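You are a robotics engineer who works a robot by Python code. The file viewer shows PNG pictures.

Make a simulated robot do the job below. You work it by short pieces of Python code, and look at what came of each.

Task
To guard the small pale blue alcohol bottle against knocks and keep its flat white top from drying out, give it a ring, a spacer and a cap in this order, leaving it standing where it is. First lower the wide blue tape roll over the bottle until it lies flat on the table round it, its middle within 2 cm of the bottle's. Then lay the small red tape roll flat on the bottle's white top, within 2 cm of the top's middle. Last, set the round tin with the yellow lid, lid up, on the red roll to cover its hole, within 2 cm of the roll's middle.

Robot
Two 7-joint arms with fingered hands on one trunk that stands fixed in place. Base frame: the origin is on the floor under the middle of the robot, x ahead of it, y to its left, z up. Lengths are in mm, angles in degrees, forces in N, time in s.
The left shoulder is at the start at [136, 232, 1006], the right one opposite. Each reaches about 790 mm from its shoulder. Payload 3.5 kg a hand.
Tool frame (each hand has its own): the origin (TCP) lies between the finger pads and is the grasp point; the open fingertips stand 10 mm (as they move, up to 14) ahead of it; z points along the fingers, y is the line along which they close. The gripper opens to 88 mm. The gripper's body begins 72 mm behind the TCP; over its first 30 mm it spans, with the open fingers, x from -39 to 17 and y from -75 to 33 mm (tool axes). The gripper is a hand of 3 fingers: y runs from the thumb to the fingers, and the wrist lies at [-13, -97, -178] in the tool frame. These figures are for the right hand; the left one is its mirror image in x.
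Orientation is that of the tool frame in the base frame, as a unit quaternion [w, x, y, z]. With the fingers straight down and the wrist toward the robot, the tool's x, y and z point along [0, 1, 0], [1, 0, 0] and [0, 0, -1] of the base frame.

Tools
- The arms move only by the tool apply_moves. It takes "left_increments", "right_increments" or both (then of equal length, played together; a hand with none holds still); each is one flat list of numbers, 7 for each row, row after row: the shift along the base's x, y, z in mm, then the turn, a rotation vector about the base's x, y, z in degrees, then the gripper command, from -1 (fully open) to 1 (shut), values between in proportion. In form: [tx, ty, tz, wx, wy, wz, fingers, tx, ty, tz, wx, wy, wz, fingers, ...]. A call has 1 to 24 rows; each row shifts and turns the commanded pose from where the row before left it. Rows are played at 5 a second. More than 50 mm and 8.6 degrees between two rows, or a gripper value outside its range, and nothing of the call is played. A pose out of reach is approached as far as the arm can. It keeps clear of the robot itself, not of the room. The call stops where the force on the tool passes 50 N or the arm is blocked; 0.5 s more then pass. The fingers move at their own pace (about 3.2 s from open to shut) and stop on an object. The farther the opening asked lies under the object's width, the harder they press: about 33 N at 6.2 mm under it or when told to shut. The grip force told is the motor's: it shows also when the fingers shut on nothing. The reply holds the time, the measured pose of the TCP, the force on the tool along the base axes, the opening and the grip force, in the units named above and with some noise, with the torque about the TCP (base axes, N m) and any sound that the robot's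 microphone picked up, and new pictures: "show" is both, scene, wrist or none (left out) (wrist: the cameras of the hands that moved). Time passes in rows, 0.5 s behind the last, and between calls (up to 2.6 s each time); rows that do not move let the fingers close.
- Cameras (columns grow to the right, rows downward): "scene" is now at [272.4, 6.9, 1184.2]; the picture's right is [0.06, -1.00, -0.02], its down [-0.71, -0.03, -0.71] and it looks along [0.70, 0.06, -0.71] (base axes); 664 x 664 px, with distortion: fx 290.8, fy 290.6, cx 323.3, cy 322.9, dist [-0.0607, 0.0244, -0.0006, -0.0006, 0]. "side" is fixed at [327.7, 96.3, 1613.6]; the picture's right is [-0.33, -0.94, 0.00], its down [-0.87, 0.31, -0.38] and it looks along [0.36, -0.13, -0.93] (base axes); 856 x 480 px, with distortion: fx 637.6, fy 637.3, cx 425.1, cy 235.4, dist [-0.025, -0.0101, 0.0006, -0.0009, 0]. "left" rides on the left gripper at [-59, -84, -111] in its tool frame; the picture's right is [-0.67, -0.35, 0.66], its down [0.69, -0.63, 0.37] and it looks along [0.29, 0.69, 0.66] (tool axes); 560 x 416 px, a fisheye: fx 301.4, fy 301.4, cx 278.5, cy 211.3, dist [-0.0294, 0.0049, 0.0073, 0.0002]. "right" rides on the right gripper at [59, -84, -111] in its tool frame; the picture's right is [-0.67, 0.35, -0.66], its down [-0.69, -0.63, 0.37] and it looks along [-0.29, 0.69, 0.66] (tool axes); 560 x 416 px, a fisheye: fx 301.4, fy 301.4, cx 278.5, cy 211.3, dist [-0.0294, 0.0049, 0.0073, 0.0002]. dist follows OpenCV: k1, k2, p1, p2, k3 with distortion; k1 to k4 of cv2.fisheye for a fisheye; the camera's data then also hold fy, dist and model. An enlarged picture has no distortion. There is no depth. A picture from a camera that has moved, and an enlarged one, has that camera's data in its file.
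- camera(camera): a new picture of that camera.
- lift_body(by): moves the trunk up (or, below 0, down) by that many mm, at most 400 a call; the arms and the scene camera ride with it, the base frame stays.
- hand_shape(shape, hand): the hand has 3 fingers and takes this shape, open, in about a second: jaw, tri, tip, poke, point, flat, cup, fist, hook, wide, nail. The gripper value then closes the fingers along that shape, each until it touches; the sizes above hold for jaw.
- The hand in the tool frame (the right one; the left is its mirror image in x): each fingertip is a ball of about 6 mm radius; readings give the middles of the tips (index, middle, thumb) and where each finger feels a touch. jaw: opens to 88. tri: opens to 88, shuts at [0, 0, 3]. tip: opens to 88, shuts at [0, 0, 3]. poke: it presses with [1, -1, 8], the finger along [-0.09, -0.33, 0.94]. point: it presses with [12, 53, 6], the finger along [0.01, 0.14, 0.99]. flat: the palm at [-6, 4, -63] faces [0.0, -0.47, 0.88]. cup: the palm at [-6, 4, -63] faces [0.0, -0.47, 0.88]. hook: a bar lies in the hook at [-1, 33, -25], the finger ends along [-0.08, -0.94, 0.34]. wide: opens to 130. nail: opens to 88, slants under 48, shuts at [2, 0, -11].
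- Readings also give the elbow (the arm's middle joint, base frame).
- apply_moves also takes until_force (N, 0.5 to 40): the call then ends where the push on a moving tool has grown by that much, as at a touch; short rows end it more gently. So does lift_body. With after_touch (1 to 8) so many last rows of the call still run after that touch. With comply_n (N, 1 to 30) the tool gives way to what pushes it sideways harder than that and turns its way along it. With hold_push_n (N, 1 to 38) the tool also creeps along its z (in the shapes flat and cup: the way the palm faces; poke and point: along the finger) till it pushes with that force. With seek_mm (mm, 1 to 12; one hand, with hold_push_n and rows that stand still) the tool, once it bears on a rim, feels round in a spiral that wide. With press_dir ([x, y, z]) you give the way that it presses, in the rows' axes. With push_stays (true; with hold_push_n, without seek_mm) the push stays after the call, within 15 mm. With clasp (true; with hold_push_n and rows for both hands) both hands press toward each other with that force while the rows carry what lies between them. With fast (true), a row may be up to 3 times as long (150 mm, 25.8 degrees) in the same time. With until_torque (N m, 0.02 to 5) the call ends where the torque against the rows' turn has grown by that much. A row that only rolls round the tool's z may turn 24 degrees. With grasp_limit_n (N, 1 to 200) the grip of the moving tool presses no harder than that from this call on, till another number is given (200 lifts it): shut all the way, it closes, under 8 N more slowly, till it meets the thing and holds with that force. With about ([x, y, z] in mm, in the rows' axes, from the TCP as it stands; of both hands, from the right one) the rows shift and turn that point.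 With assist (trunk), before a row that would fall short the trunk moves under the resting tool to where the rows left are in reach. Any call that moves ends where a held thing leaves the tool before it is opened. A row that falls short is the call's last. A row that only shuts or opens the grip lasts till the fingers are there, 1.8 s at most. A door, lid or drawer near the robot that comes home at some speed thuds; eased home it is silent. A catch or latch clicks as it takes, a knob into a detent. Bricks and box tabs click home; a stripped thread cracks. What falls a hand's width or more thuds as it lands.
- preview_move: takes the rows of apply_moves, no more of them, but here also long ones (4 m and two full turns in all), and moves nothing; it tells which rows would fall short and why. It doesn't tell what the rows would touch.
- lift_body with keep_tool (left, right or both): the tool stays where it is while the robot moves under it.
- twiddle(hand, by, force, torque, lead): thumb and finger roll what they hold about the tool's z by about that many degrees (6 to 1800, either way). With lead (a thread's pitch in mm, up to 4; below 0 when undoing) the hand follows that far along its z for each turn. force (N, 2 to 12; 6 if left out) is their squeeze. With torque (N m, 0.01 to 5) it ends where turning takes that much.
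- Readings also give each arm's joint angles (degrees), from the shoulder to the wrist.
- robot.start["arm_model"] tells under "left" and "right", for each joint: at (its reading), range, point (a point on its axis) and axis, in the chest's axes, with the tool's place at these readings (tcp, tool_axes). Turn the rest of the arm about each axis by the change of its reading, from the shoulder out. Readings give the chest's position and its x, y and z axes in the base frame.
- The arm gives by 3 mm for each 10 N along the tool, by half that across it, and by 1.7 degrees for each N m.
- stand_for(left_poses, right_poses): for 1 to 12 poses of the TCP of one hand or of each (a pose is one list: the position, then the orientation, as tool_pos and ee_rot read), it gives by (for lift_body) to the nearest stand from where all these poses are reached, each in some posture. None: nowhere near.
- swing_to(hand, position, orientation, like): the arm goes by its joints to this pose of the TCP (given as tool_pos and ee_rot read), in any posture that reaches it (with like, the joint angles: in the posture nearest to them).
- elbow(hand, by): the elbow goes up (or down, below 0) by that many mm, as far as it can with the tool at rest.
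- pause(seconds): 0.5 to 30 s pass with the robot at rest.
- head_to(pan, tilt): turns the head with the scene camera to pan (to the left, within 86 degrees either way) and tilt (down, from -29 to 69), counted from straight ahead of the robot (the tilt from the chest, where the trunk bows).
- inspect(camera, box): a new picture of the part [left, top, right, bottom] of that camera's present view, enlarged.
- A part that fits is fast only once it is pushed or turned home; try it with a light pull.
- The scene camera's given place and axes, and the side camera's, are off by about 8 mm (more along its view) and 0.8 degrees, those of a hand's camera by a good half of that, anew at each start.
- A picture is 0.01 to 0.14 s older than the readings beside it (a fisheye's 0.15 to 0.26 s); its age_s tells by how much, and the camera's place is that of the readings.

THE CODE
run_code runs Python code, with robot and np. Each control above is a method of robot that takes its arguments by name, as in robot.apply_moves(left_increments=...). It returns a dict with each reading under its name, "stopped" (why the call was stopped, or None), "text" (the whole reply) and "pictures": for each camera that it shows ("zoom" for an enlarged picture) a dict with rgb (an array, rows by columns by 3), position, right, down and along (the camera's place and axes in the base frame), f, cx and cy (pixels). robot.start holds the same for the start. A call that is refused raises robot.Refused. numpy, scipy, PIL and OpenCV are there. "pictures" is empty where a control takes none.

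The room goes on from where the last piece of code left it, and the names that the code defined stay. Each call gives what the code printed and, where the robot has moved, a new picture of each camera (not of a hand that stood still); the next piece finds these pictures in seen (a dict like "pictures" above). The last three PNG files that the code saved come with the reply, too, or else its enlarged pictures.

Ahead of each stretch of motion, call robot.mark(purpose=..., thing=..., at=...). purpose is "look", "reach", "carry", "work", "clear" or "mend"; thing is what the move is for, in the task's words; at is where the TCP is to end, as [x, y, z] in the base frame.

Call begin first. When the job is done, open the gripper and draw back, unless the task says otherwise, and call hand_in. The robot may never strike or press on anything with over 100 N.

Request:
begin()

```text
The code runs in /workdir/runs/start0.
time: 0.0
left_tool_pos: [533.8, 235.8, 1084.7]
left_ee_rot: [-0.001, 0.707, 0.707, -0.001]
left_wrist_force: [-0.8, 0.6, 0.9]
left_moment: [0.0, -0.01, 0.02]
left_width: 87.4
left_grip_force: 0.0
left_shape: jaw
left_fingertips: [[-5.3, 48.7, 2.1], [8.7, 50.4, 2.3], [0.2, -50.4, 1.5]]
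left_joint angles: [112.6, 79.9, -43.5, 107.6, 132.2, -127.8, 98.8]
left_elbow: [317.1, 454.8, 1103.2]
right_tool_pos: [542.9, -187.5, 1097.1]
right_ee_rot: [0.0, 0.706, 0.708, 0.0]
right_wrist_force: [-0.7, -0.2, -0.2]
right_moment: [-0.02, -0.01, 0.03]
right_width: 87.4
right_grip_force: 0.1
right_shape: jaw
right_fingertips: [[5.1, 48.8, 1.9], [-9.3, 49.6, 3.3], [0.0, -50.0, 1.3]]
right_joint angles: [127.7, 75.1, -60.4, 103.8, 130.7, -121.0, 99.4]
right_elbow: [323.0, -424.2, 1141.8]
trunk travel left (down, up): [-92.0, 362.0]
chest position: [76.3, 1.1, 999.5]
chest axes: [[0.94, -0.0001, -0.3411], [0.0, 1.0, -0.0002], [0.3411, 0.0002, 0.94]]
head pan, tilt: [3.8, 25.1]
at 0 s; pictures: scene, right, left, side
```

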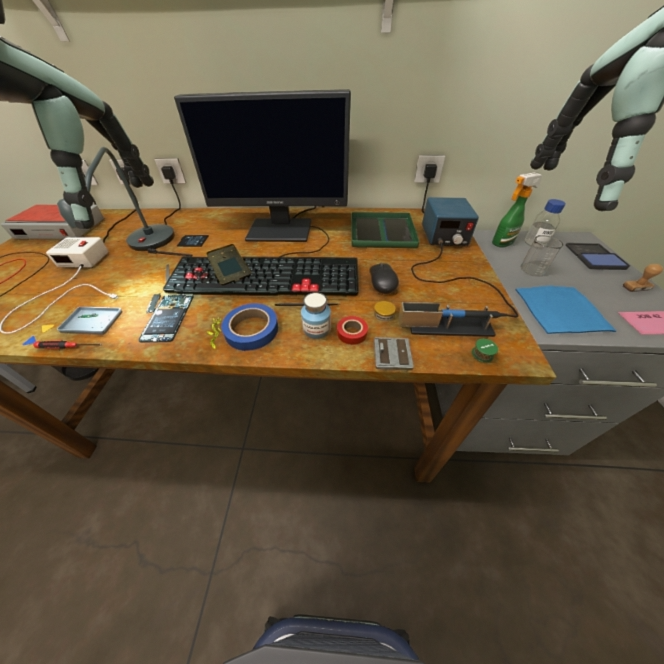

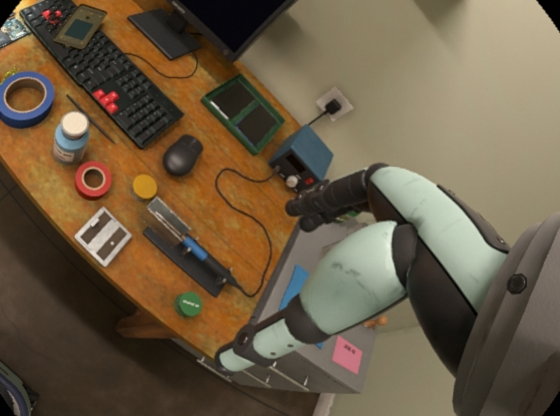

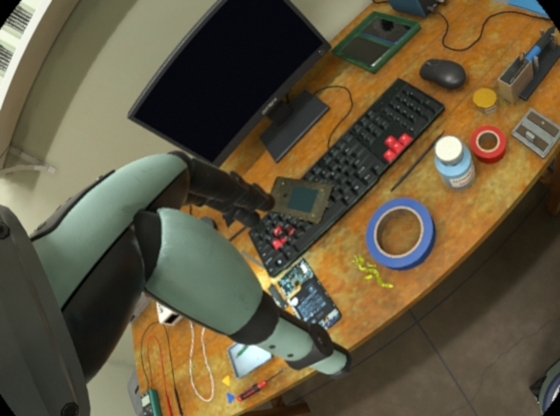

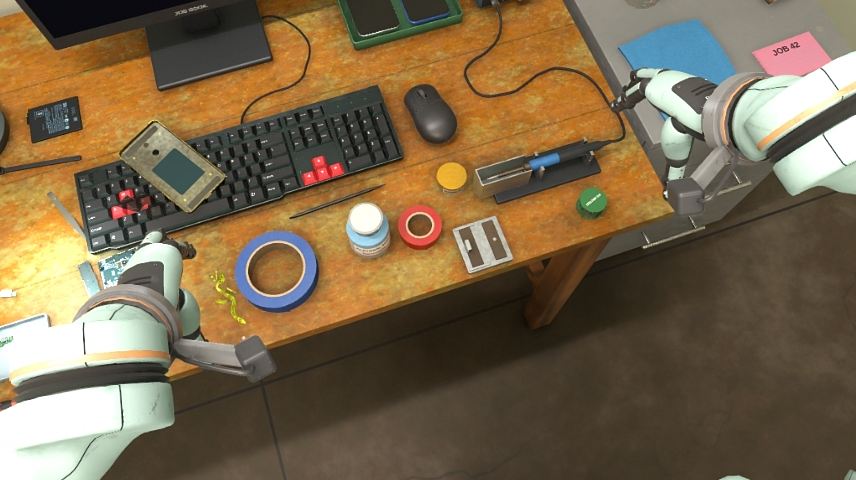

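```python
from PIL import Image
import cv2, json
print(robot.start.keys())
for k,v in robot.start['pictures'].items():
    print(k,{a:(b if a!='rgb' else b.shape) for a,b in v.items()})
print(robot.start['arm_model'])
z1=robot.inspect(camera='side',box=[220,150,500,330])
z2=robot.inspect(camera='scene',box=[210,260,420,380])
for z in (z1,z2):
    print(z['text']); print({a:(b if a!='rgb' else b.shape) for a,b in z['pictures']['zoom'].items()})
```

```text
dict_keys(['stopped', 'text', 'time', 'left_tool_pos', 'left_ee_rot', 'left_wrist_force', 'left_moment', 'left_width', 'left_grip_force', 'left_shape', 'left_fingertips', 'left_joint angles', 'left_elbow', 'right_tool_pos', 'right_ee_rot', 'right_wrist_force', 'right_moment', 'right_width', 'right_grip_force', 'right_shape', 'right_fingertips', 'right_joint angles', 'right_elbow', 'trunk travel left (down, up)', 'chest position', 'chest axes', 'head pan, tilt', 'pictures', 'arm_model'])
scene {'position': array([ 272.4,    6.9, 1184.2]), 'right': array([ 0.0618, -0.9978, -0.0222]), 'down': array([-0.7067, -0.028 , -0.7069]), 'along': array([ 0.7048,  0.0594, -0.7069]), 'f': 290.8, 'cx': 323.3, 'cy': 322.9, 'fy': 290.6, 'dist': array([-0.0607,  0.0244, -0.0006, -0.0006,  0.    ]), 'model': 'radial', 'age_s': 0.033, 'rgb': (664, 664, 3)}
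right {'position': array([ 458.9, -130. , 1208. ]), 'right': array([ 0.3499, -0.6685,  0.6563]), 'down': array([-0.6311, -0.686 , -0.3621]), 'along': array([ 0.6923, -0.2875, -0.6619]), 'f': 301.4, 'cx': 278.5, 'cy': 211.3, 'fy': 301.4, 'dist': array([-0.0294,  0.0049,  0.0073,  0.0002]), 'model': 'fisheye', 'age_s': 0.197, 'rgb': (416, 560, 3)}
left {'position': array([ 448.1,  177.7, 1195.5]), 'right': array([-0.3504, -0.6707, -0.6537]), 'down': array([-0.6318,  0.6845, -0.3637]), 'along': array([ 0.6914,  0.2856, -0.6636]), 'f': 301.4, 'cx': 278.5, 'cy': 211.3, 'fy': 301.4, 'dist': array([-0.0294,  0.0049,  0.0073,  0.0002]), 'model': 'fisheye', 'age_s': 0.175, 'rgb': (416, 560, 3)}
side {'position': array([ 327.7,   96.3, 1613.6]), 'right': array([-0.3349, -0.9423,  0.    ]), 'down': array([-0.8718,  0.3098, -0.3793]), 'along': array([ 0.3574, -0.127 , -0.9253]), 'f': 637.6, 'cx': 425.1, 'cy': 235.4, 'fy': 637.3, 'dist': array([-0.025 , -0.0101,  0.0006, -0.0009,  0.    ]), 'model': 'radial', 'age_s': 0.03, 'rgb': (480, 856, 3)}
{'left': {'at': [112.59, 79.92, -43.55, 107.64, 132.17, -127.77, 98.85], 'range': [[-66.0, 170.0], [-23.0, 147.0], [-147.0, 147.0], [2.0, 144.0], [-164.0, 164.0], [-164.0, 164.0], [-172.0, 172.0]], 'point': [[35.1, 172.8, 0.1], [53.4, 232.1, 26.5], [91.4, 304.1, 65.6], [188.3, 455.7, 179.2], [215.4, 400.9, 253.1], [243.1, 248.6, 370.6], [289.3, 248.6, 340.8]], 'axis': [[0.0014, -0.9553, -0.2957], [-0.3882, -0.273, 0.8802], [-0.421, -0.7971, -0.4329], [0.8617, -0.2023, -0.4654], [-0.1425, 0.7838, -0.6045], [-0.8848, 0.1328, -0.4467], [-0.8396, -0.0004, 0.5432]], 'slides': [False, False, False, False, False, False, False], 'tcp': [395.2, 236.0, 236.9], 'tool_axes': [[-0.0005, 1.0, 0.0001], [0.9391, 0.0004, 0.3437], [0.3437, 0.0002, -0.9391]]},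 'right': {'at': [127.66, 75.1, -60.4, 103.82, 130.68, -120.99, 99.43], 'range': [[-66.0, 170.0], [-23.0, 147.0], [-147.0, 147.0], [2.0, 144.0], [-164.0, 164.0], [-164.0, 164.0], [-172.0, 172.0]], 'point': [[35.1, -173.2, 0.0], [50.7, -231.1, 30.7], [88.5, -295.6, 81.5], [184.6, -426.1, 219.3], [213.9, -364.4, 286.8], [247.0, -201.1, 386.9], [293.2, -201.1, 357.0]], 'axis': [[-0.0013, -0.9554, 0.2954], [0.6145, -0.2338, -0.7535], [0.418, -0.7135, 0.5623], [-0.8648, -0.1229, 0.4869], [0.1704, 0.8402, 0.5148], [0.8835, 0.1428, 0.4461], [0.84, 0.0003, -0.5426]], 'slides': [False, False, False, False, False, False, False], 'tcp': [399.2, -188.4, 253.3], 'tool_axes': [[-0.0008, 1.0, -0.0006], [0.9388, 0.0009, 0.3444], [0.3444, -0.0003, -0.9388]]}}
2.65 times; it has an f, cx and cy of its own
{'position': array([ 327.7,   96.3, 1613.6]), 'right': array([-0.3349, -0.9423,  0.    ]), 'down': array([-0.8718,  0.3098, -0.3793]), 'along': array([ 0.3574, -0.127 , -0.9253]), 'f': 1692.1, 'cx': 601.2, 'cy': 227.4, 'age_s': 0.03, 'rgb': (479, 856, 3)}
3.13 times; it has an f, cx and cy of its own
{'position': array([ 272.4,    6.9, 1184.2]), 'right': array([ 0.0618, -0.9978, -0.0222]), 'down': array([-0.7067, -0.028 , -0.7069]), 'along': array([ 0.7048,  0.0594, -0.7069]), 'f': 910.2, 'cx': 358.3, 'cy': 341.0, 'age_s': 0.033, 'rgb': (664, 664, 3)}
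at 0 s; pictures: 002_zoom.png, 003_zoom.png
```

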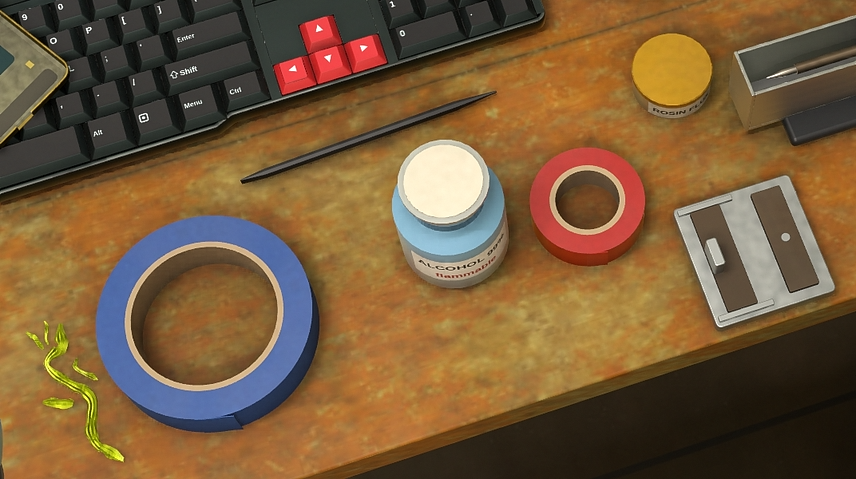

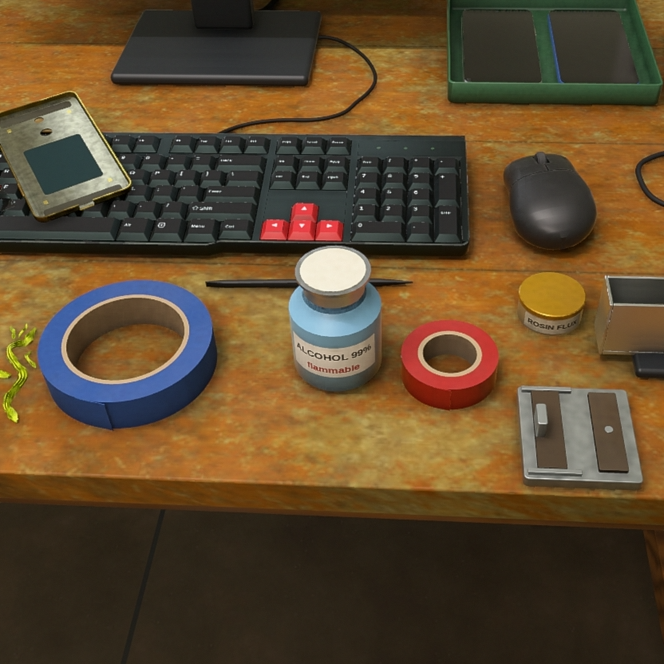

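```python
Z={}
Z['side']=z1['pictures']['zoom']; Z['scene']=z2['pictures']['zoom']
Z['left']=robot.inspect(camera='left',box=[350,80,560,280])['pictures']['zoom']
Z['right']=robot.inspect(camera='right',box=[0,50,200,240])['pictures']['zoom']
for k in ('left','right'):
    print({a:(b if a!='rgb' else b.shape) for a,b in Z[k].items()})
```

```text
{'position': array([ 448.1,  177.7, 1195.5]), 'right': array([-0.3504, -0.6707, -0.6537]), 'down': array([-0.6318,  0.6845, -0.3637]), 'along': array([ 0.6914,  0.2856, -0.6636]), 'f': 421.5, 'cx': -102.6, 'cy': 360.1, 'age_s': 0.175, 'rgb': (560, 560, 3)}
{'position': array([ 458.9, -130. , 1208. ]), 'right': array([ 0.3499, -0.6685,  0.6563]), 'down': array([-0.6311, -0.686 , -0.3621]), 'along': array([ 0.6923, -0.2875, -0.6619]), 'f': 409.0, 'cx': 669.4, 'cy': 444.8, 'age_s': 0.197, 'rgb': (560, 560, 3)}
at 0 s; pictures: 004_zoom.png, 005_zoom.png
```

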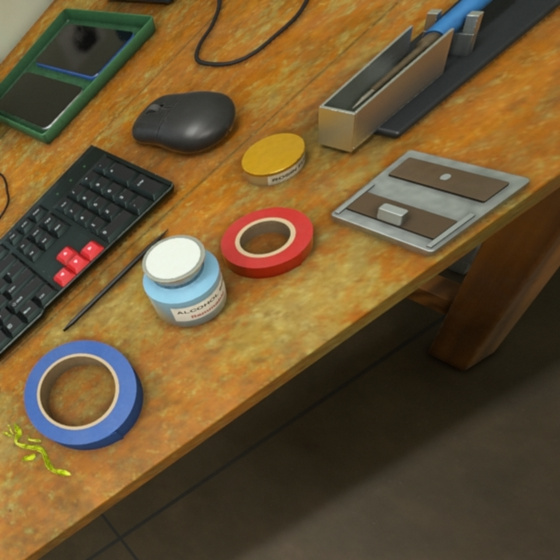

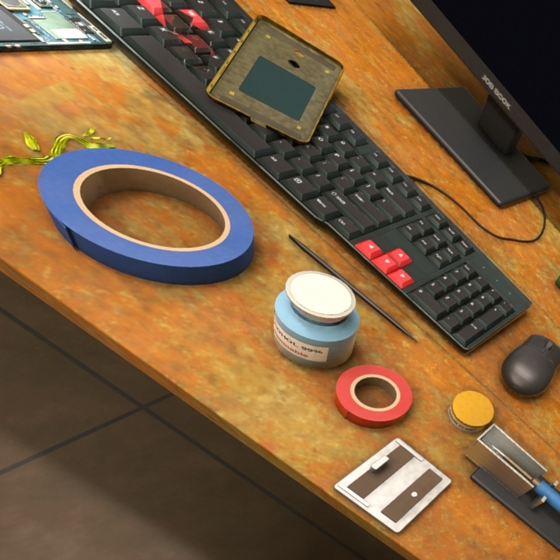

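```python
def ray(c,u,v):
    if 'model' in c and c.get('model')=='fisheye':
        K=np.array([[c['f'],0,c['cx']],[0,c['fy'],c['cy']],[0,0,1]])
        x,y=cv2.fisheye.undistortPoints(np.array([[[u,v]]],float),K,np.array(c['dist'],float))[0,0]
    elif c.get('model')=='radial':
        K=np.array([[c['f'],0,c['cx']],[0,c['fy'],c['cy']],[0,0,1]])
        x,y=cv2.undistortPoints(np.array([[[u,v]]],float),K,np.array(c['dist'],float))[0,0]
    else:
        x=(u-c['cx'])/c['f']; y=(v-c['cy'])/c['f']
    d=x*c['right']+y*c['down']+c['along']
    return np.array(c['position'],float), d/np.linalg.norm(d)
def proj(c,P):
    P=np.atleast_2d(P)-c['position']
    X=np.stack([P@c['right'],P@c['down'],P@c['along']],1)
    if c.get('model')=='fisheye':
        K=np.array([[c['f'],0,c['cx']],[0,c['fy'],c['cy']],[0,0,1]])
        r=np.hypot(X[:,0],X[:,1]); th=np.arctan2(r,X[:,2]); k=c['dist']
        td=th*(1+k[0]*th**2+k[1]*th**4+k[2]*th**6+k[3]*th**8)
        return np.stack([c['cx']+c['f']*td*X[:,0]/r,c['cy']+c['fy']*td*X[:,1]/r],1)
    if c.get('model')=='radial':
        K=np.array([[c['f'],0,c['cx']],[0,c['fy'],c['cy']],[0,0,1]])
        return cv2.projectPoints(X.reshape(-1,1,3),np.zeros(3),np.zeros(3),K,np.array(c['dist'],float))[0][:,0]
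    return np.stack([c['cx']+c['f']*X[:,0]/X[:,2],c['cy']+c['f']*X[:,1]/X[:,2]],1)
def tri(obs):
    A=np.zeros((3,3));b=np.zeros(3);R=[]
    for c,(u,v) in obs:
        o,d=ray(c,u,v);M=np.eye(3)-np.outer(d,d);A+=M;b+=M@o;R.append((o,M))
    P=np.linalg.solve(A,b)
    return P,[round(float(np.linalg.norm(M@(P-o))),1) for o,M in R]
def onz(c,u,v,z):
    o,d=ray(c,u,v);return o+d*(z-o[2])/d[2]
pts={'bottle':[(443.5,181),(332.5,270),(173,258),(320.5,294)],
'blue':[(205,316),(126,339),(79,391),(152,207)],
'red':[(587,200),(450,353),(265,237),(376,394)],
'tin':[(672,69),(552,291),(273,154),(473,409)],
'sp1':[(241,181),(206,284),(65,329),(290,235)],
'sp2':[(496,93),(412,282),(168,230),(416,340)],
'dot':[(785.5,237),(608.5,429),(445.5,177),(414.5,494)]}
cams=['side','scene','left','right']
for k,v in pts.items():
    P,r=tri([(Z[c],p) for c,p in zip(cams,v)])
    P2,r2=tri([(Z[c],p) for c,p in list(zip(cams,v))[2:]])
    print(k,P.round(1),r,P2.round(1),r2)
```

```text
bottle [678.6  57.  829.6] [2.8, 4.7, 6.1, 1.6] [678.7  59.1 822.9] [1.7, 1.7]
blue [669.3 193.7 775.5] [4.1, 6.5, 8.1, 2.1] [668.5 198.5 767. ] [2.3, 2.3]
red [670.  -16.3 769.1] [2.0, 5.6, 6.7, 2.1] [671.1 -15.9 759.1] [2.0, 2.0]
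tin [728.4 -85.6 771.1] [3.3, 5.8, 7.0, 1.8] [730.5 -85.9 761. ] [2.1, 2.1]
sp1 [751.3 158.4 751.4] [2.8, 5.0, 6.6, 1.2] [752.  161.8 744.1] [2.1, 2.1]
sp2 [755.4  10.1 754.3] [3.4, 4.6, 7.1, 0.6] [757.2  12.5 746.5] [2.6, 2.6]
dot [ 616.9 -109.8  764. ] [2.6, 5.4, 7.2, 1.7] [ 617.9 -111.1  753.5] [3.2, 3.2]
at 0 s; pictures: none, as the robot has not moved
```

```python
H={}
H['sR']=robot.inspect(camera='scene',box=[464,20,664,220])['pictures']['zoom']
H['sL']=robot.inspect(camera='scene',box=[0,30,200,230])['pictures']['zoom']
H['dR']=robot.inspect(camera='side',box=[590,50,856,220])['pictures']['zoom']
```

```text
at 0 s; pictures: 006_zoom.png, 007_zoom.png, 008_zoom.png
```

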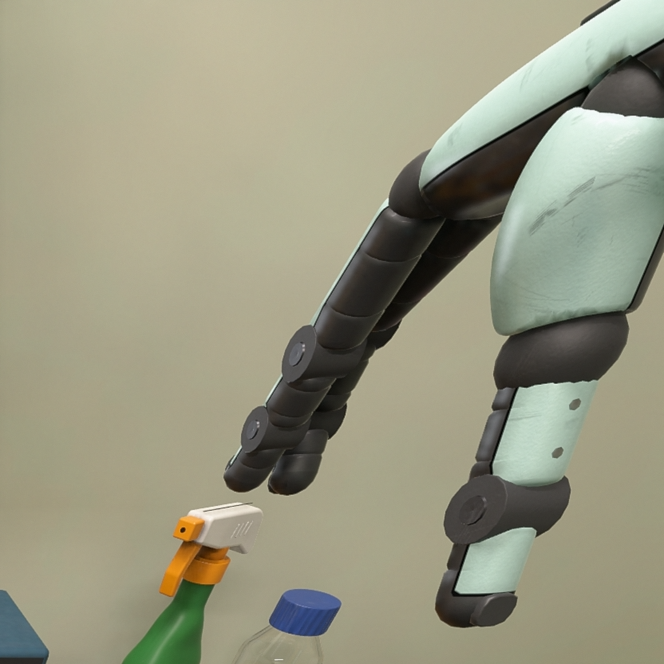

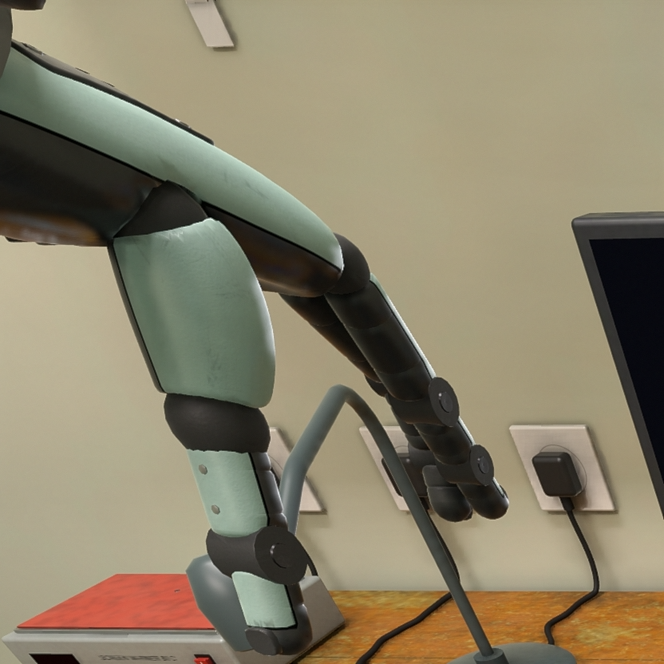

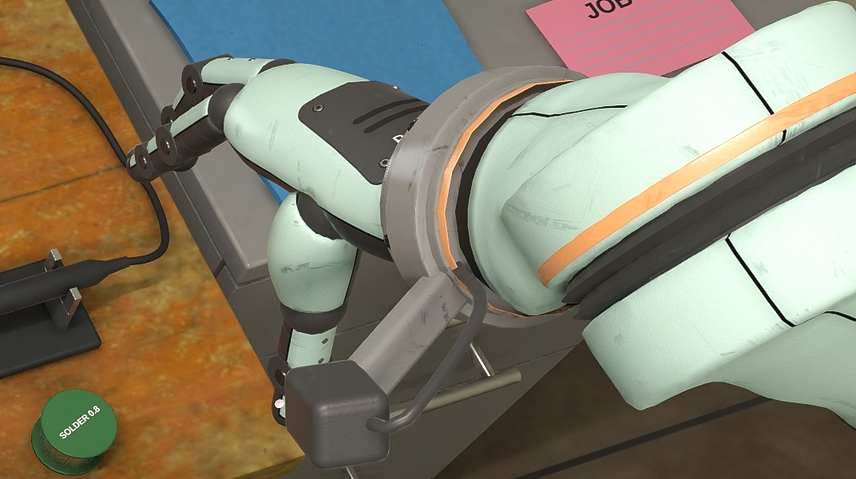

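```python
from scipy.spatial.transform import Rotation as Rot
def q2R(q): return Rot.from_quat([q[1],q[2],q[3],q[0]]).as_matrix()
def R2q(R):
    q=Rot.from_matrix(R).as_quat(); return [float(q[3]),float(q[0]),float(q[1]),float(q[2])]
S=robot.start
pR=np.array(S['right_tool_pos']);RR=q2R(S['right_ee_rot'])
pL=np.array(S['left_tool_pos']);RL=q2R(S['left_ee_rot'])
for nm,a,b in [('iDIP',(254,429),(142,159)),('iPIP',(297,354),(166,144)),('iMCP',(422,186),(232,108)),('tIP',(472,511),(277,371)),('tMCP',(560,350),(313,312)),('tCMC',(625,100),(322,212)),('itip',(243,472),(140,165)),('ttip',(470,600),(290,410))]:
    P,r=tri([(H['sR'],a),(H['dR'],b)])
    print(nm,(RR.T@(P-pR)).round(1),r)
tipsR=pR+np.array(S['right_fingertips'])@RR.T
tipsL=pL+np.array(S['left_fingertips'])@RL.T
print(proj(H['sR'],tipsR),proj(H['dR'],tipsR),proj(H['sL'],tipsL))
print(proj(S['pictures']['right'],tipsR),proj(S['pictures']['left'],tipsL))
H['rR']=robot.inspect(camera='right',box=[200,130,480,400])['pictures']['zoom']
H['lL']=robot.inspect(camera='left',box=[90,130,370,400])['pictures']['zoom']
H['dL']=robot.inspect(camera='side',box=[60,220,300,390])['pictures']['zoom']
print(proj(H['rR'],tipsR),proj(H['lL'],tipsL),proj(H['dL'],tipsL))
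```

```text
iDIP [  4.7  47.  -10.4] [4.2, 4.2]
iPIP [  6.2  39.7 -30.1] [4.6, 4.6]
iMCP [  2.4  26.7 -65.5] [5.3, 5.3]
tIP [  2.3 -41.7 -15.6] [4.2, 4.2]
tMCP [ -0.2 -36.7 -44.4] [5.2, 5.2]
tCMC [  4.1 -21.9 -80.7] [5.3, 5.3]
itip [-0.6 51.5  2.2] [4.2, 4.2]
ttip [ -3.6 -49.9   0.5] [4.9, 4.9]
[[245.33070984 471.57019531]
 [291.38614249 475.58791996]
 [480.47322327 603.0448519 ]] [[116.14363911 176.06528288]
 [151.43889956 164.62516591]
 [263.67042484 412.6864218 ]] [[448.54351568 496.92503977]
 [411.18113246 495.87294614]
 [219.1847625  630.17850173]]
[[290.71369589 199.52364723]
 [304.77009649 215.71181949]
 [223.01459004 351.67498464]] [[264.33766255 198.70847916]
 [249.05304344 212.77875882]
 [330.42910558 350.10381352]]
[[153.22212026 136.60530478]
 [173.45153841 159.84002135]
 [ 48.06707335 375.20640427]] [[374.20713173 135.82446562]
 [351.56972418 156.58599092]
 [479.0995744  378.92651804]] [[450.38227659 109.27509428]
 [405.85347971 118.63417736]
 [498.09112791 409.28252879]]
at 0 s; pictures: 009_zoom.png, 010_zoom.png, 011_zoom.png
```

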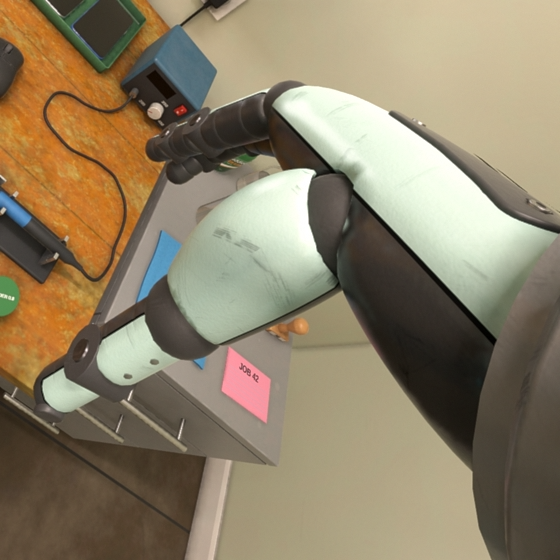

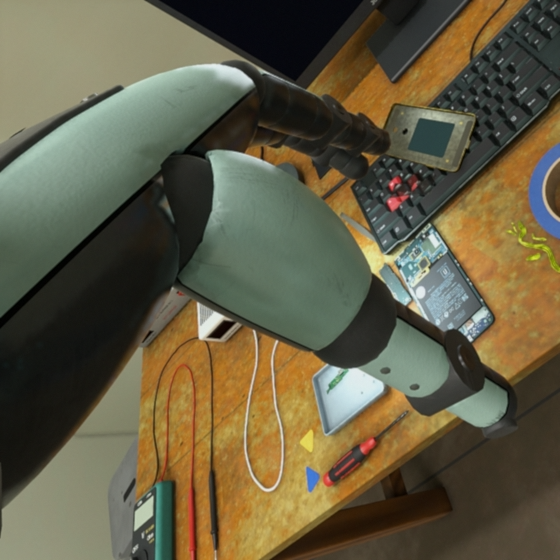

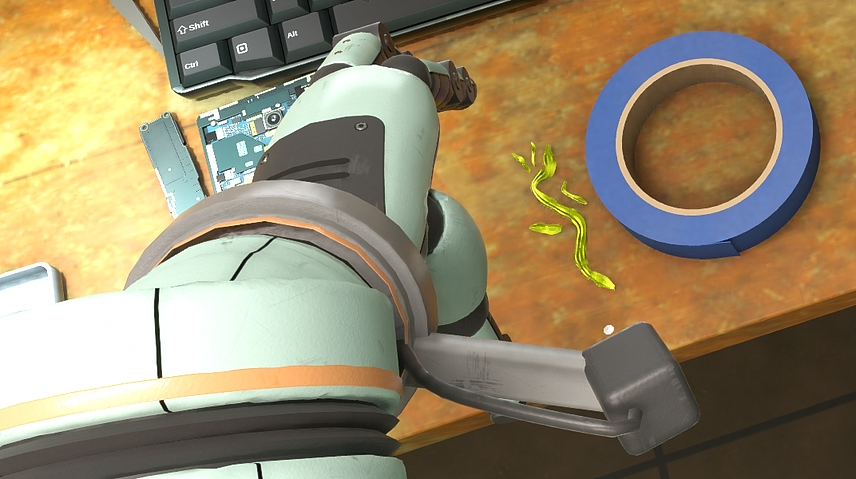

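```python
from scipy.optimize import least_squares
from scipy.ndimage import map_coordinates, gaussian_filter
def circ(C,r,n=72,a0=0,a1=360):
    a=np.radians(np.linspace(a0,a1,n,endpoint=(a1-a0)<360))
    return np.array(C)+r*np.stack([np.cos(a),np.sin(a),0*a],1)
def fitcirc(c,uv,z,r,w=2.0,a0=0,a1=360,C=None):
    if C is None: C=onz(c,*uv,z)
    C=np.array(C,float)
    img=gaussian_filter(c['rgb'].astype(float),(0.7,0.7,0))
    for it in range(3):
        rs=np.arange(-w,w+.01,0.1); E=[]
        G=np.stack([circ(C,r+d,72,a0,a1) for d in rs],1)
        U=proj(c,G.reshape(-1,3))
        col=np.stack([map_coordinates(img[...,k],[U[:,1],U[:,0]],order=1) for k in range(3)],1).reshape(72,len(rs),3)
        g=np.linalg.norm(col[:,4:]-col[:,:-4],axis=2); j=g.argmax(1)+2
        E=G[np.arange(72),j]
        s=least_squares(lambda p:np.hypot(E[:,0]-p[0],E[:,1]-p[1])-p[2],[C[0],C[1],r],loss='cauchy',f_scale=0.3)
        C=np.array([s.x[0],s.x[1],z]);r=s.x[2]; w=max(1.0,w*0.7)
    return C,r,float(np.median(abs(s.fun))),proj(c,E)
spec={'bottle':(826,20.5),'blue':(771,38.5),'red':(765,16.8),'tin':(767,22)}
CF={}
for k,(z,r) in spec.items():
    for cn,uv in zip(cams,pts[k]):
        C,rr,e,E=fitcirc(Z[cn],uv,z,r,w=1.5)
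        CF[k,cn]=E
        print(k,cn,C.round(1),round(rr,2),round(e,2),proj(Z[cn],C).round(1))
def overlay(c,lists,fn,scale=1,crop=None):
    im=cv2.resize(c['rgb'].copy(),None,fx=scale,fy=scale,interpolation=cv2.INTER_CUBIC)
    cols=[(0,255,0),(255,0,255),(0,255,255),(255,255,0)]
    for i,U in enumerate(lists):
        for u,v in U:
            if abs(u)<5000 and abs(v)<5000: cv2.circle(im,(int(round((u+.5)*scale-.5)),int(round((v+.5)*scale-.5))),1,cols[i%4],-1)
    if crop: im=im[int(crop[1]*scale):int(crop[3]*scale),int(crop[0]*scale):int(crop[2]*scale)]
    Image.fromarray(im).save(fn)
overlay(Z['scene'],[CF[k,'scene'] for k in spec],'o1.png',2,[0,220,664,460])
overlay(Z['side'],[CF[k,'side'] for k in spec],'o2.png',1.5)
overlay(Z['left'],[CF[k,'left'] for k in spec],'o3.png',3,[0,110,340,460])
```

```text
bottle side [683.4  55.4 826. ] 20.13 0.01 [[442.8 180.2]]
bottle scene [690.6  56.5 826. ] 20.03 0.1 [[332.4 268.8]]
bottle left [675.9  60.6 826. ] 20.26 0.1 [[171.6 257.7]]
bottle right [678.4  59.1 826. ] 21.65 0.31 [[318.9 293.2]]
blue side [676.6 194.6 771. ] 38.53 0.08 [[203.8 314.4]]
blue scene [680.6 192.6 771. ] 39.66 0.37 [[125.9 338.5]]
blue left [665.6 199.1 771. ] 39.77 0.24 [[ 77.3 390.5]]
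blue right [669.9 195.3 771. ] 39.56 0.42 [[154.4 207.8]]
red side [673.8 -18.4 765. ] 17.5 0.09 [[586.9 199.3]]
red scene [681.9 -16.9 765. ] 17.28 0.1 [[449.3 352.8]]
red left [666.6 -12.5 765. ] 17.31 0.1 [[263.8 237. ]]
red right [671.8 -15.5 765. ] 17.17 0.09 [[375.7 392.1]]
tin side [732.4 -89.5 767. ] 22.58 0.1 [[671.5  68.6]]
tin scene [739.2 -86.6 767. ] 22.5 0.19 [[551.7 293.4]]
tin left [725.5 -81.6 767. ] 22.59 0.22 [[271.5 153.7]]
tin right [730.5 -85.8 767. ] 22.22 0.19 [[473.4 408. ]]
at 0 s; pictures: o1.png, o2.png, o3.png
```

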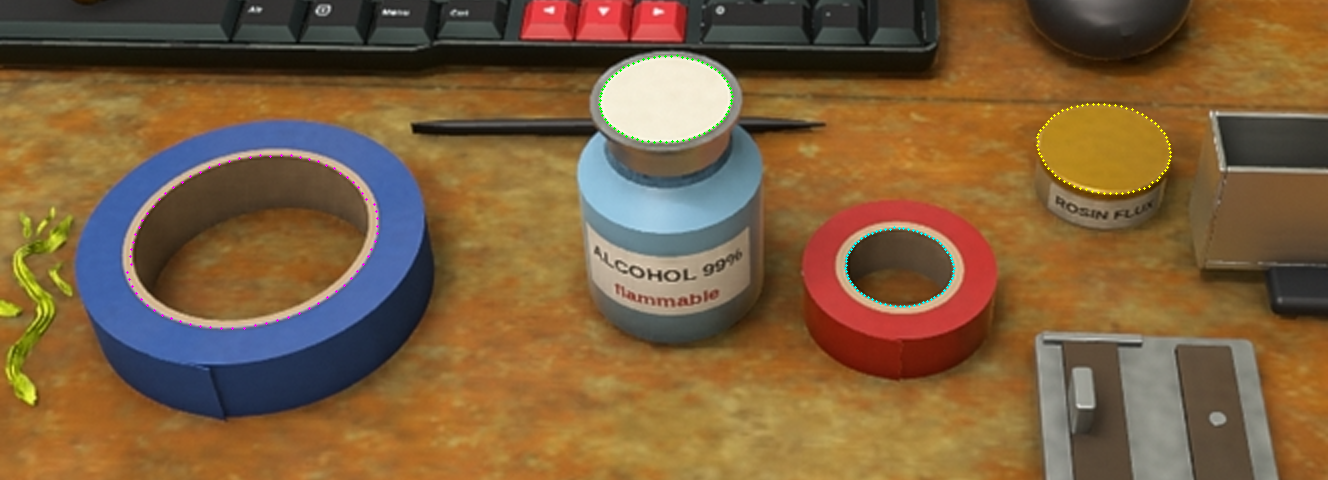

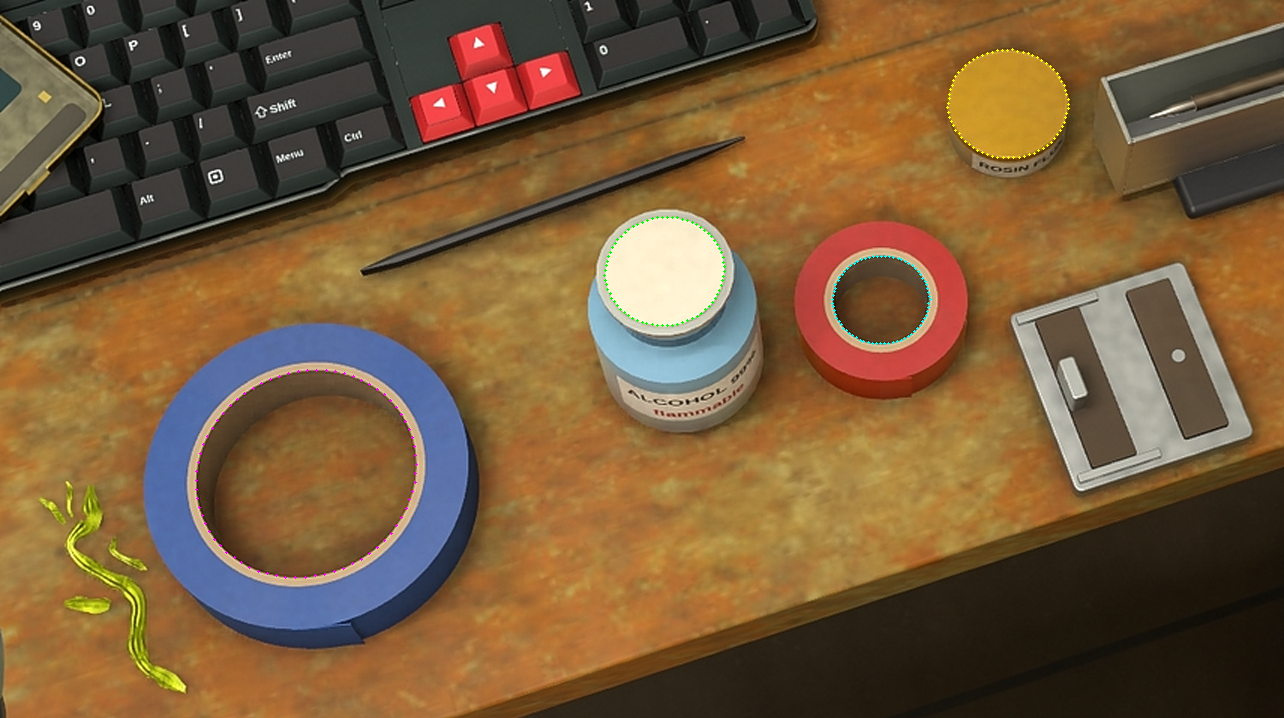

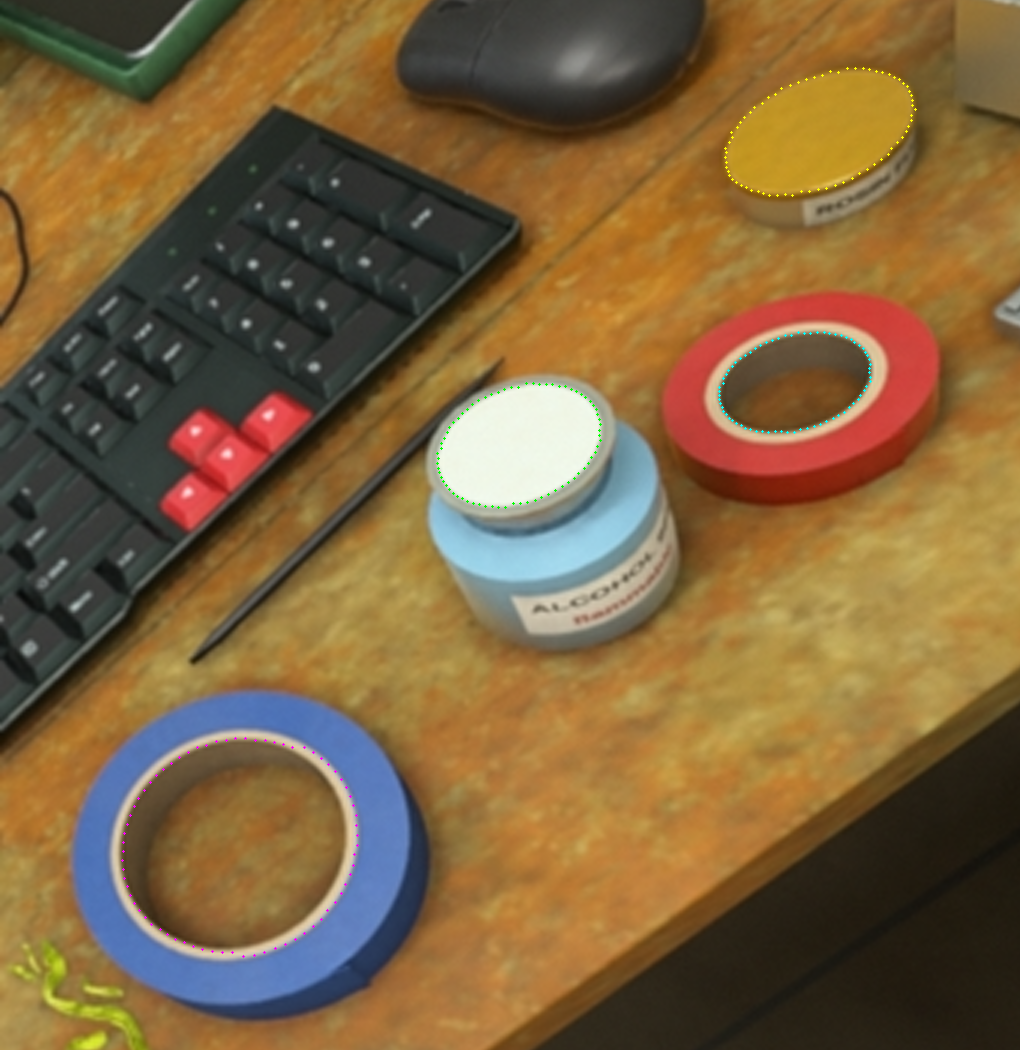

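```python
def fitcirc(c,C,r,w=1.5,a0=0,a1=360,wt=None,fixr=False):
    C=np.array(C,float); z=C[2]
    img=gaussian_filter(c['rgb'].astype(float),(0.7,0.7,0))
    for it in range(4):
        rs=np.arange(-w,w+.01,0.1)
        G=np.stack([circ(C,r+d,72,a0,a1) for d in rs],1)
        U=proj(c,G.reshape(-1,3))
        col=np.stack([map_coordinates(img[...,k],[U[:,1],U[:,0]],order=3,mode='nearest') for k in range(3)],1).reshape(72,len(rs),3)
        d=col[:,4:]-col[:,:-4]
        g=np.linalg.norm(d,axis=2) if wt is None else d@np.array(wt,float)
        j=g.argmax(1)+2
        E=G[np.arange(72),j]
        s=least_squares(lambda p:np.hypot(E[:,0]-p[0],E[:,1]-p[1])-(r if fixr else p[2]),[C[0],C[1],r],loss='cauchy',f_scale=0.3)
        C=np.array([s.x[0],s.x[1],z]);r=s.x[2]; w=max(1.0,w*0.75)
    ok=abs(s.fun)<0.6
    return C,r,float(np.median(abs(s.fun))),proj(c,E[ok])
spec={'bottle':(826,20.1,(-1,-1,-1)),'blue':(771,38,(1,1,1)),'red':(765,17.2,(1,1,1)),'tin':(767,22.3,None)}
for k,(z,r,wt) in spec.items():
    for cn,uv in zip(cams,pts[k]):
        C,rr,e,E=fitcirc(Z[cn],onz(Z[cn],uv[0]-.7,uv[1]-.7,z),r,wt=wt)
        CF[k,cn]=E
        print(k,cn,C.round(1),round(rr,2),round(e,2),len(E))
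for k in cams: Z[k]['name']=k; S['pictures'][k]['name']=k
for k,n in dict(sR='scene',sL='scene',dR='side',dL='side',rR='right',lL='left').items(): H[k]['name']=n
def corr(c,x):
    A=np.stack([c['right'],c['down'],c['along']],1)
    B=A@Rot.from_rotvec(np.radians(x[3:])).as_matrix()
    d=dict(c); d['position']=c['position']+A@x[:3]; d['right'],d['down'],d['along']=B.T
    return d
PT={'sp1':[(Z['side'],(240.5,181)),(Z['scene'],(206,283.7)),(Z['left'],(63.7,329.7)),(Z['right'],(289.5,235))],
'sp2':[(Z['side'],(496,92)),(Z['scene'],(412.5,282)),(Z['left'],(167.3,229.7)),(Z['right'],(416,340))],
'dot':[(Z['side'],(785.3,236.8)),(Z['scene'],(608.3,429)),(Z['left'],(445,176.5)),(Z['right'],(414,493.5))],
'aL':[(Z['side'],(293,69)),(Z['scene'],(275.3,224.7)),(Z['left'],(62.3,273.7))],
'aR':[(Z['side'],(363,48)),(Z['scene'],(328,225)),(Z['left'],(89.3,248.3))],
'iDIP':[(H['sR'],(254,429)),(H['dR'],(142,159))],
'iPIP':[(H['sR'],(297,354)),(H['dR'],(166,144))],
'tIP':[(H['sR'],(472,511)),(H['dR'],(277,371)),(H['rR'],(80,350))]}
KN=[(H['sR'],tipsR[0],(243,472)),(H['sR'],tipsR[1],(290,475)),(H['sR'],tipsR[2],(470,600)),
(H['dR'],tipsR[0],(139,167)),(H['dR'],tipsR[2],(287,409)),
(H['sL'],tipsL[0],(490,500)),(H['sL'],tipsL[1],(454,503)),(H['sL'],tipsL[2],(280,630)),
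(H['rR'],tipsR[0],(158,149)),(H['rR'],tipsR[1],(178,171)),(H['rR'],tipsR[2],(55,393)),
(H['lL'],tipsL[0],(378,142)),(H['lL'],tipsL[1],(355,166)),(H['lL'],tipsL[2],(492,405))]
CE={k:[(Z[cn],CF[k,cn][::3]) for cn in cams if not(k=='bottle' and cn=='right')] for k in spec}
def BA(PT,KN,CE,x0=None):
    pk=list(PT);ck=list(CE)
    p0=np.concatenate([np.zeros(24)]+[tri(PT[k])[0] for k in pk]+[np.r_[CI[k]] for k in ck])
    sig={'side':[4,4,7,.46,.46,.46],'scene':[4,4,7,.46,.46,.46],'left':[2.4,2.4,4,.28,.28,.28],'right':[2.4,2.4,4,.28,.28,.28]}
    def f(p):
        X={n:p[6*i:6*i+6] for i,n in enumerate(cams)}
        r=[X[n]/sig[n] for n in cams]
        for i,k in enumerate(pk):
            P=p[24+3*i:27+3*i]
            for c,uv in PT[k]:
                o,d=ray(corr(c,X[c['name']]),*uv); r.append(np.cross(P-o,d)/0.7)
        for c,P,uv in KN:
            o,d=ray(corr(c,X[c['name']]),*uv); r.append(np.cross(P-o,d)/1.0)
        for i,k in enumerate(ck):
            q=p[24+3*len(pk)+4*i:][:4]
            for c,E in CE[k]:
                cc=corr(c,X[c['name']])
                D=((E[:,0:1]-c['cx'])/c['f'])*cc['right']+((E[:,1:2]-c['cy'])/c['f'])*cc['down']+cc['along']
                W=cc['position']+D*((q[2]-cc['position'][2])/D[:,2:3])
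                r.append((np.hypot(W[:,0]-q[0],W[:,1]-q[1])-q[3])/1.0)
        return np.concatenate(r)
    s=least_squares(f,p0,loss='soft_l1')
    sd=np.sqrt(np.diag(np.linalg.inv(s.jac.T@s.jac)))
    p=s.x;X={n:p[6*i:6*i+6] for i,n in enumerate(cams)}
    for n in cams: print(n,X[n].round(2))
    out={}
    for i,k in enumerate(pk): out[k]=p[24+3*i:27+3*i]; print(k,out[k].round(1))
    for i,k in enumerate(ck): out[k]=p[24+3*len(pk)+4*i:][:4]; print(k,out[k].round(1),sd[24+3*len(pk)+4*i:][:4].round(1))
    print('rms',np.sqrt(np.mean(s.fun**2)),abs(s.fun).max())
    return X,out
CI={'bottle':[678,57,826,20],'blue':[670,195,771,38],'red':[671,-16,765,17],'tin':[730,-86,767,22]}
X,O=BA(PT,KN,CE)
```

```text
bottle side [683.4  55.5 826. ] 20.14 0.0 72
bottle scene [690.6  56.5 826. ] 20.04 0.1 72
bottle left [675.9  60.6 826. ] 20.27 0.0 72
bottle right [680.   59.8 826. ] 21.31 0.31 55
blue side [676.6 194.6 771. ] 38.53 0.0 72
blue scene [682.3 193.4 771. ] 37.98 0.09 72
blue left [667.5 200.3 771. ] 38.44 0.05 72
blue right [671.8 194.7 771. ] 37.98 0.05 72
red side [673.8 -18.4 765. ] 17.52 0.0 72
red scene [681.9 -16.9 765. ] 17.26 0.0 72
red left [666.6 -12.6 765. ] 17.34 0.0 72
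red right [671.8 -15.5 765. ] 17.18 0.01 72
tin side [732.4 -89.5 767. ] 22.6 0.1 72
tin scene [739.2 -86.6 767. ] 22.54 0.19 70
tin left [725.5 -81.7 767. ] 22.65 0.09 72
tin right [730.6 -85.8 767. ] 22.2 0.1 72
side [ 0.01  2.49  6.13 -0.07 -0.48 -0.52]
scene [-4.19  3.57 -9.87 -0.13 -0.4   0.07]
left [-1.78 -3.05  5.35 -0.   -0.07 -0.01]
right [-0.3  -5.38 -1.85 -0.13 -0.38  0.14]
sp1 [750.  165.6 752.9]
sp2 [755.9  16.8 753.9]
dot [ 618.7 -104.1  760.9]
aL [798.6 120.  769.6]
aR [797.7  80.  770.8]
iDIP [ 587.8 -177.  1107.9]
iPIP [ 580.1 -175.4 1127.9]
tIP [ 499.2 -180.5 1113. ]
bottle [679.   63.6 830.5  19.9] [1.8 0.6 2.1 0.1]
blue [671.7 201.2 774.7  38.1] [2.1 1.2 2.7 0.2]
red [670.9  -9.3 768.7  17.2] [2.  0.7 2.7 0.1]
tin [730.7 -79.2 768.1  22.4] [2.4 0.9 3.  0.2]
rms 0.2981842982621985 2.2426819355240175
at 0 s; pictures: none, as the robot has not moved
```

```python
def K(c,name=None): return corr(c,X[name or c['name']])
for k,r in (('blue',56),('red',31),('bottle',23)):
    for cn in ('side','scene'):
        C,rr,e,E=fitcirc(K(Z[cn]),O[k][:3],r,w=2.5,a0=-70,a1=80)
        W=np.array([onz(K(Z[cn]),*u,O[k][2]) for u in E])
        print(k,cn,C.round(1),round(rr,2),round(e,2),np.median(np.hypot(*(W[:,:2]-O[k][:2]).T)).round(2))
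zb=robot.inspect(camera='scene',box=[290,275,405,355])['pictures']['zoom'];zb['name']='scene'
c=K(zb)
bx,by=O['bottle'][:2]
L=[proj(c,np.vstack([circ([bx,by,750],29),circ([bx,by,803],29),circ([bx,by,829],23)])),
proj(c,np.vstack([circ([*O['red'][:2],750],31.5),circ(O['red'][:3],31.5)])),
proj(c,np.vstack([circ([*O['tin'][:2],750],21.5),circ(O['tin'][:3],22.4)]))]
overlay(zb,L,'o1.png',2,[0,100,664,540])
c=K(Z['scene'])
overlay(c,[proj(c,np.vstack([circ([*O['blue'][:2],750],56),circ(O['blue'][:3],56),circ([*O['blue'][:2],750],38.1)]))],'o2.png',4,[0,260,260,450])
for nm,a,b in [('iDIP',(254,429),(142,159)),('iPIP',(297,354),(166,144)),('iMCP',(422,186),(232,108)),('tIP',(472,511),(277,371)),('tMCP',(560,350),(313,312)),('tCMC',(625,100),(322,212))]:
    P,r=tri([(K(H['sR']),a),(K(H['dR']),b)])
    print(nm,(RR.T@(P-pR)).round(1),r)
c=K(Z['side'])
for nm,uv in dict(edge1=(310,475),edge2=(850,297),scr1=(122,458),scr2=(96,380),scr3=(62,325),scr4=(30,333),kb1=(0,200),kb2=(545,25),cl1=(675,210),cl2=(720,326),cl3=(790,176),st1=(747,132),st2=(730,80)).items():
    print(nm,onz(c,*uv,750).round(0))
```

```text
blue side [671.8 201.3 774.7] 56.19 0.04 56.25
blue scene [671.9 201.4 774.7] 56.18 0.05 56.4
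red side [671.   -9.2 768.7] 31.06 0.05 31.09
red scene [670.8  -9.2 768.7] 31.01 0.07 30.99
bottle side [678.8  63.6 830.5] 22.96 0.05 22.81
bottle scene [678.6  63.6 830.5] 22.99 0.05 22.73
iDIP [ 10.4  44.9 -10.8] [0.1, 0.1]
iPIP [ 12.   37.3 -30.9] [0.5, 0.5]
iMCP [  8.5  23.7 -66.7] [0.9, 0.9]
tIP [  6.7 -43.1 -15.7] [0.4, 0.4]
tMCP [  4.8 -38.7 -45.3] [0.5, 0.5]
tCMC [  9.8 -24.7 -82.3] [0.6, 0.6]
edge1 [578. 173. 750.]
edge2 [ 578. -127.  750.]
scr1 [619. 263. 750.]
scr2 [665. 267. 750.]
scr3 [701. 278. 750.]
scr4 [702. 295. 750.]
kb1 [784. 295. 750.]
kb2 [790. -24. 750.]
cl1 [657. -55. 750.]
cl2 [586. -55. 750.]
cl3 [ 655. -122.  750.]
st1 [ 688. -109.  750.]
st2 [ 722. -112.  750.]
at 0 s; pictures: o1.png, o2.png
```

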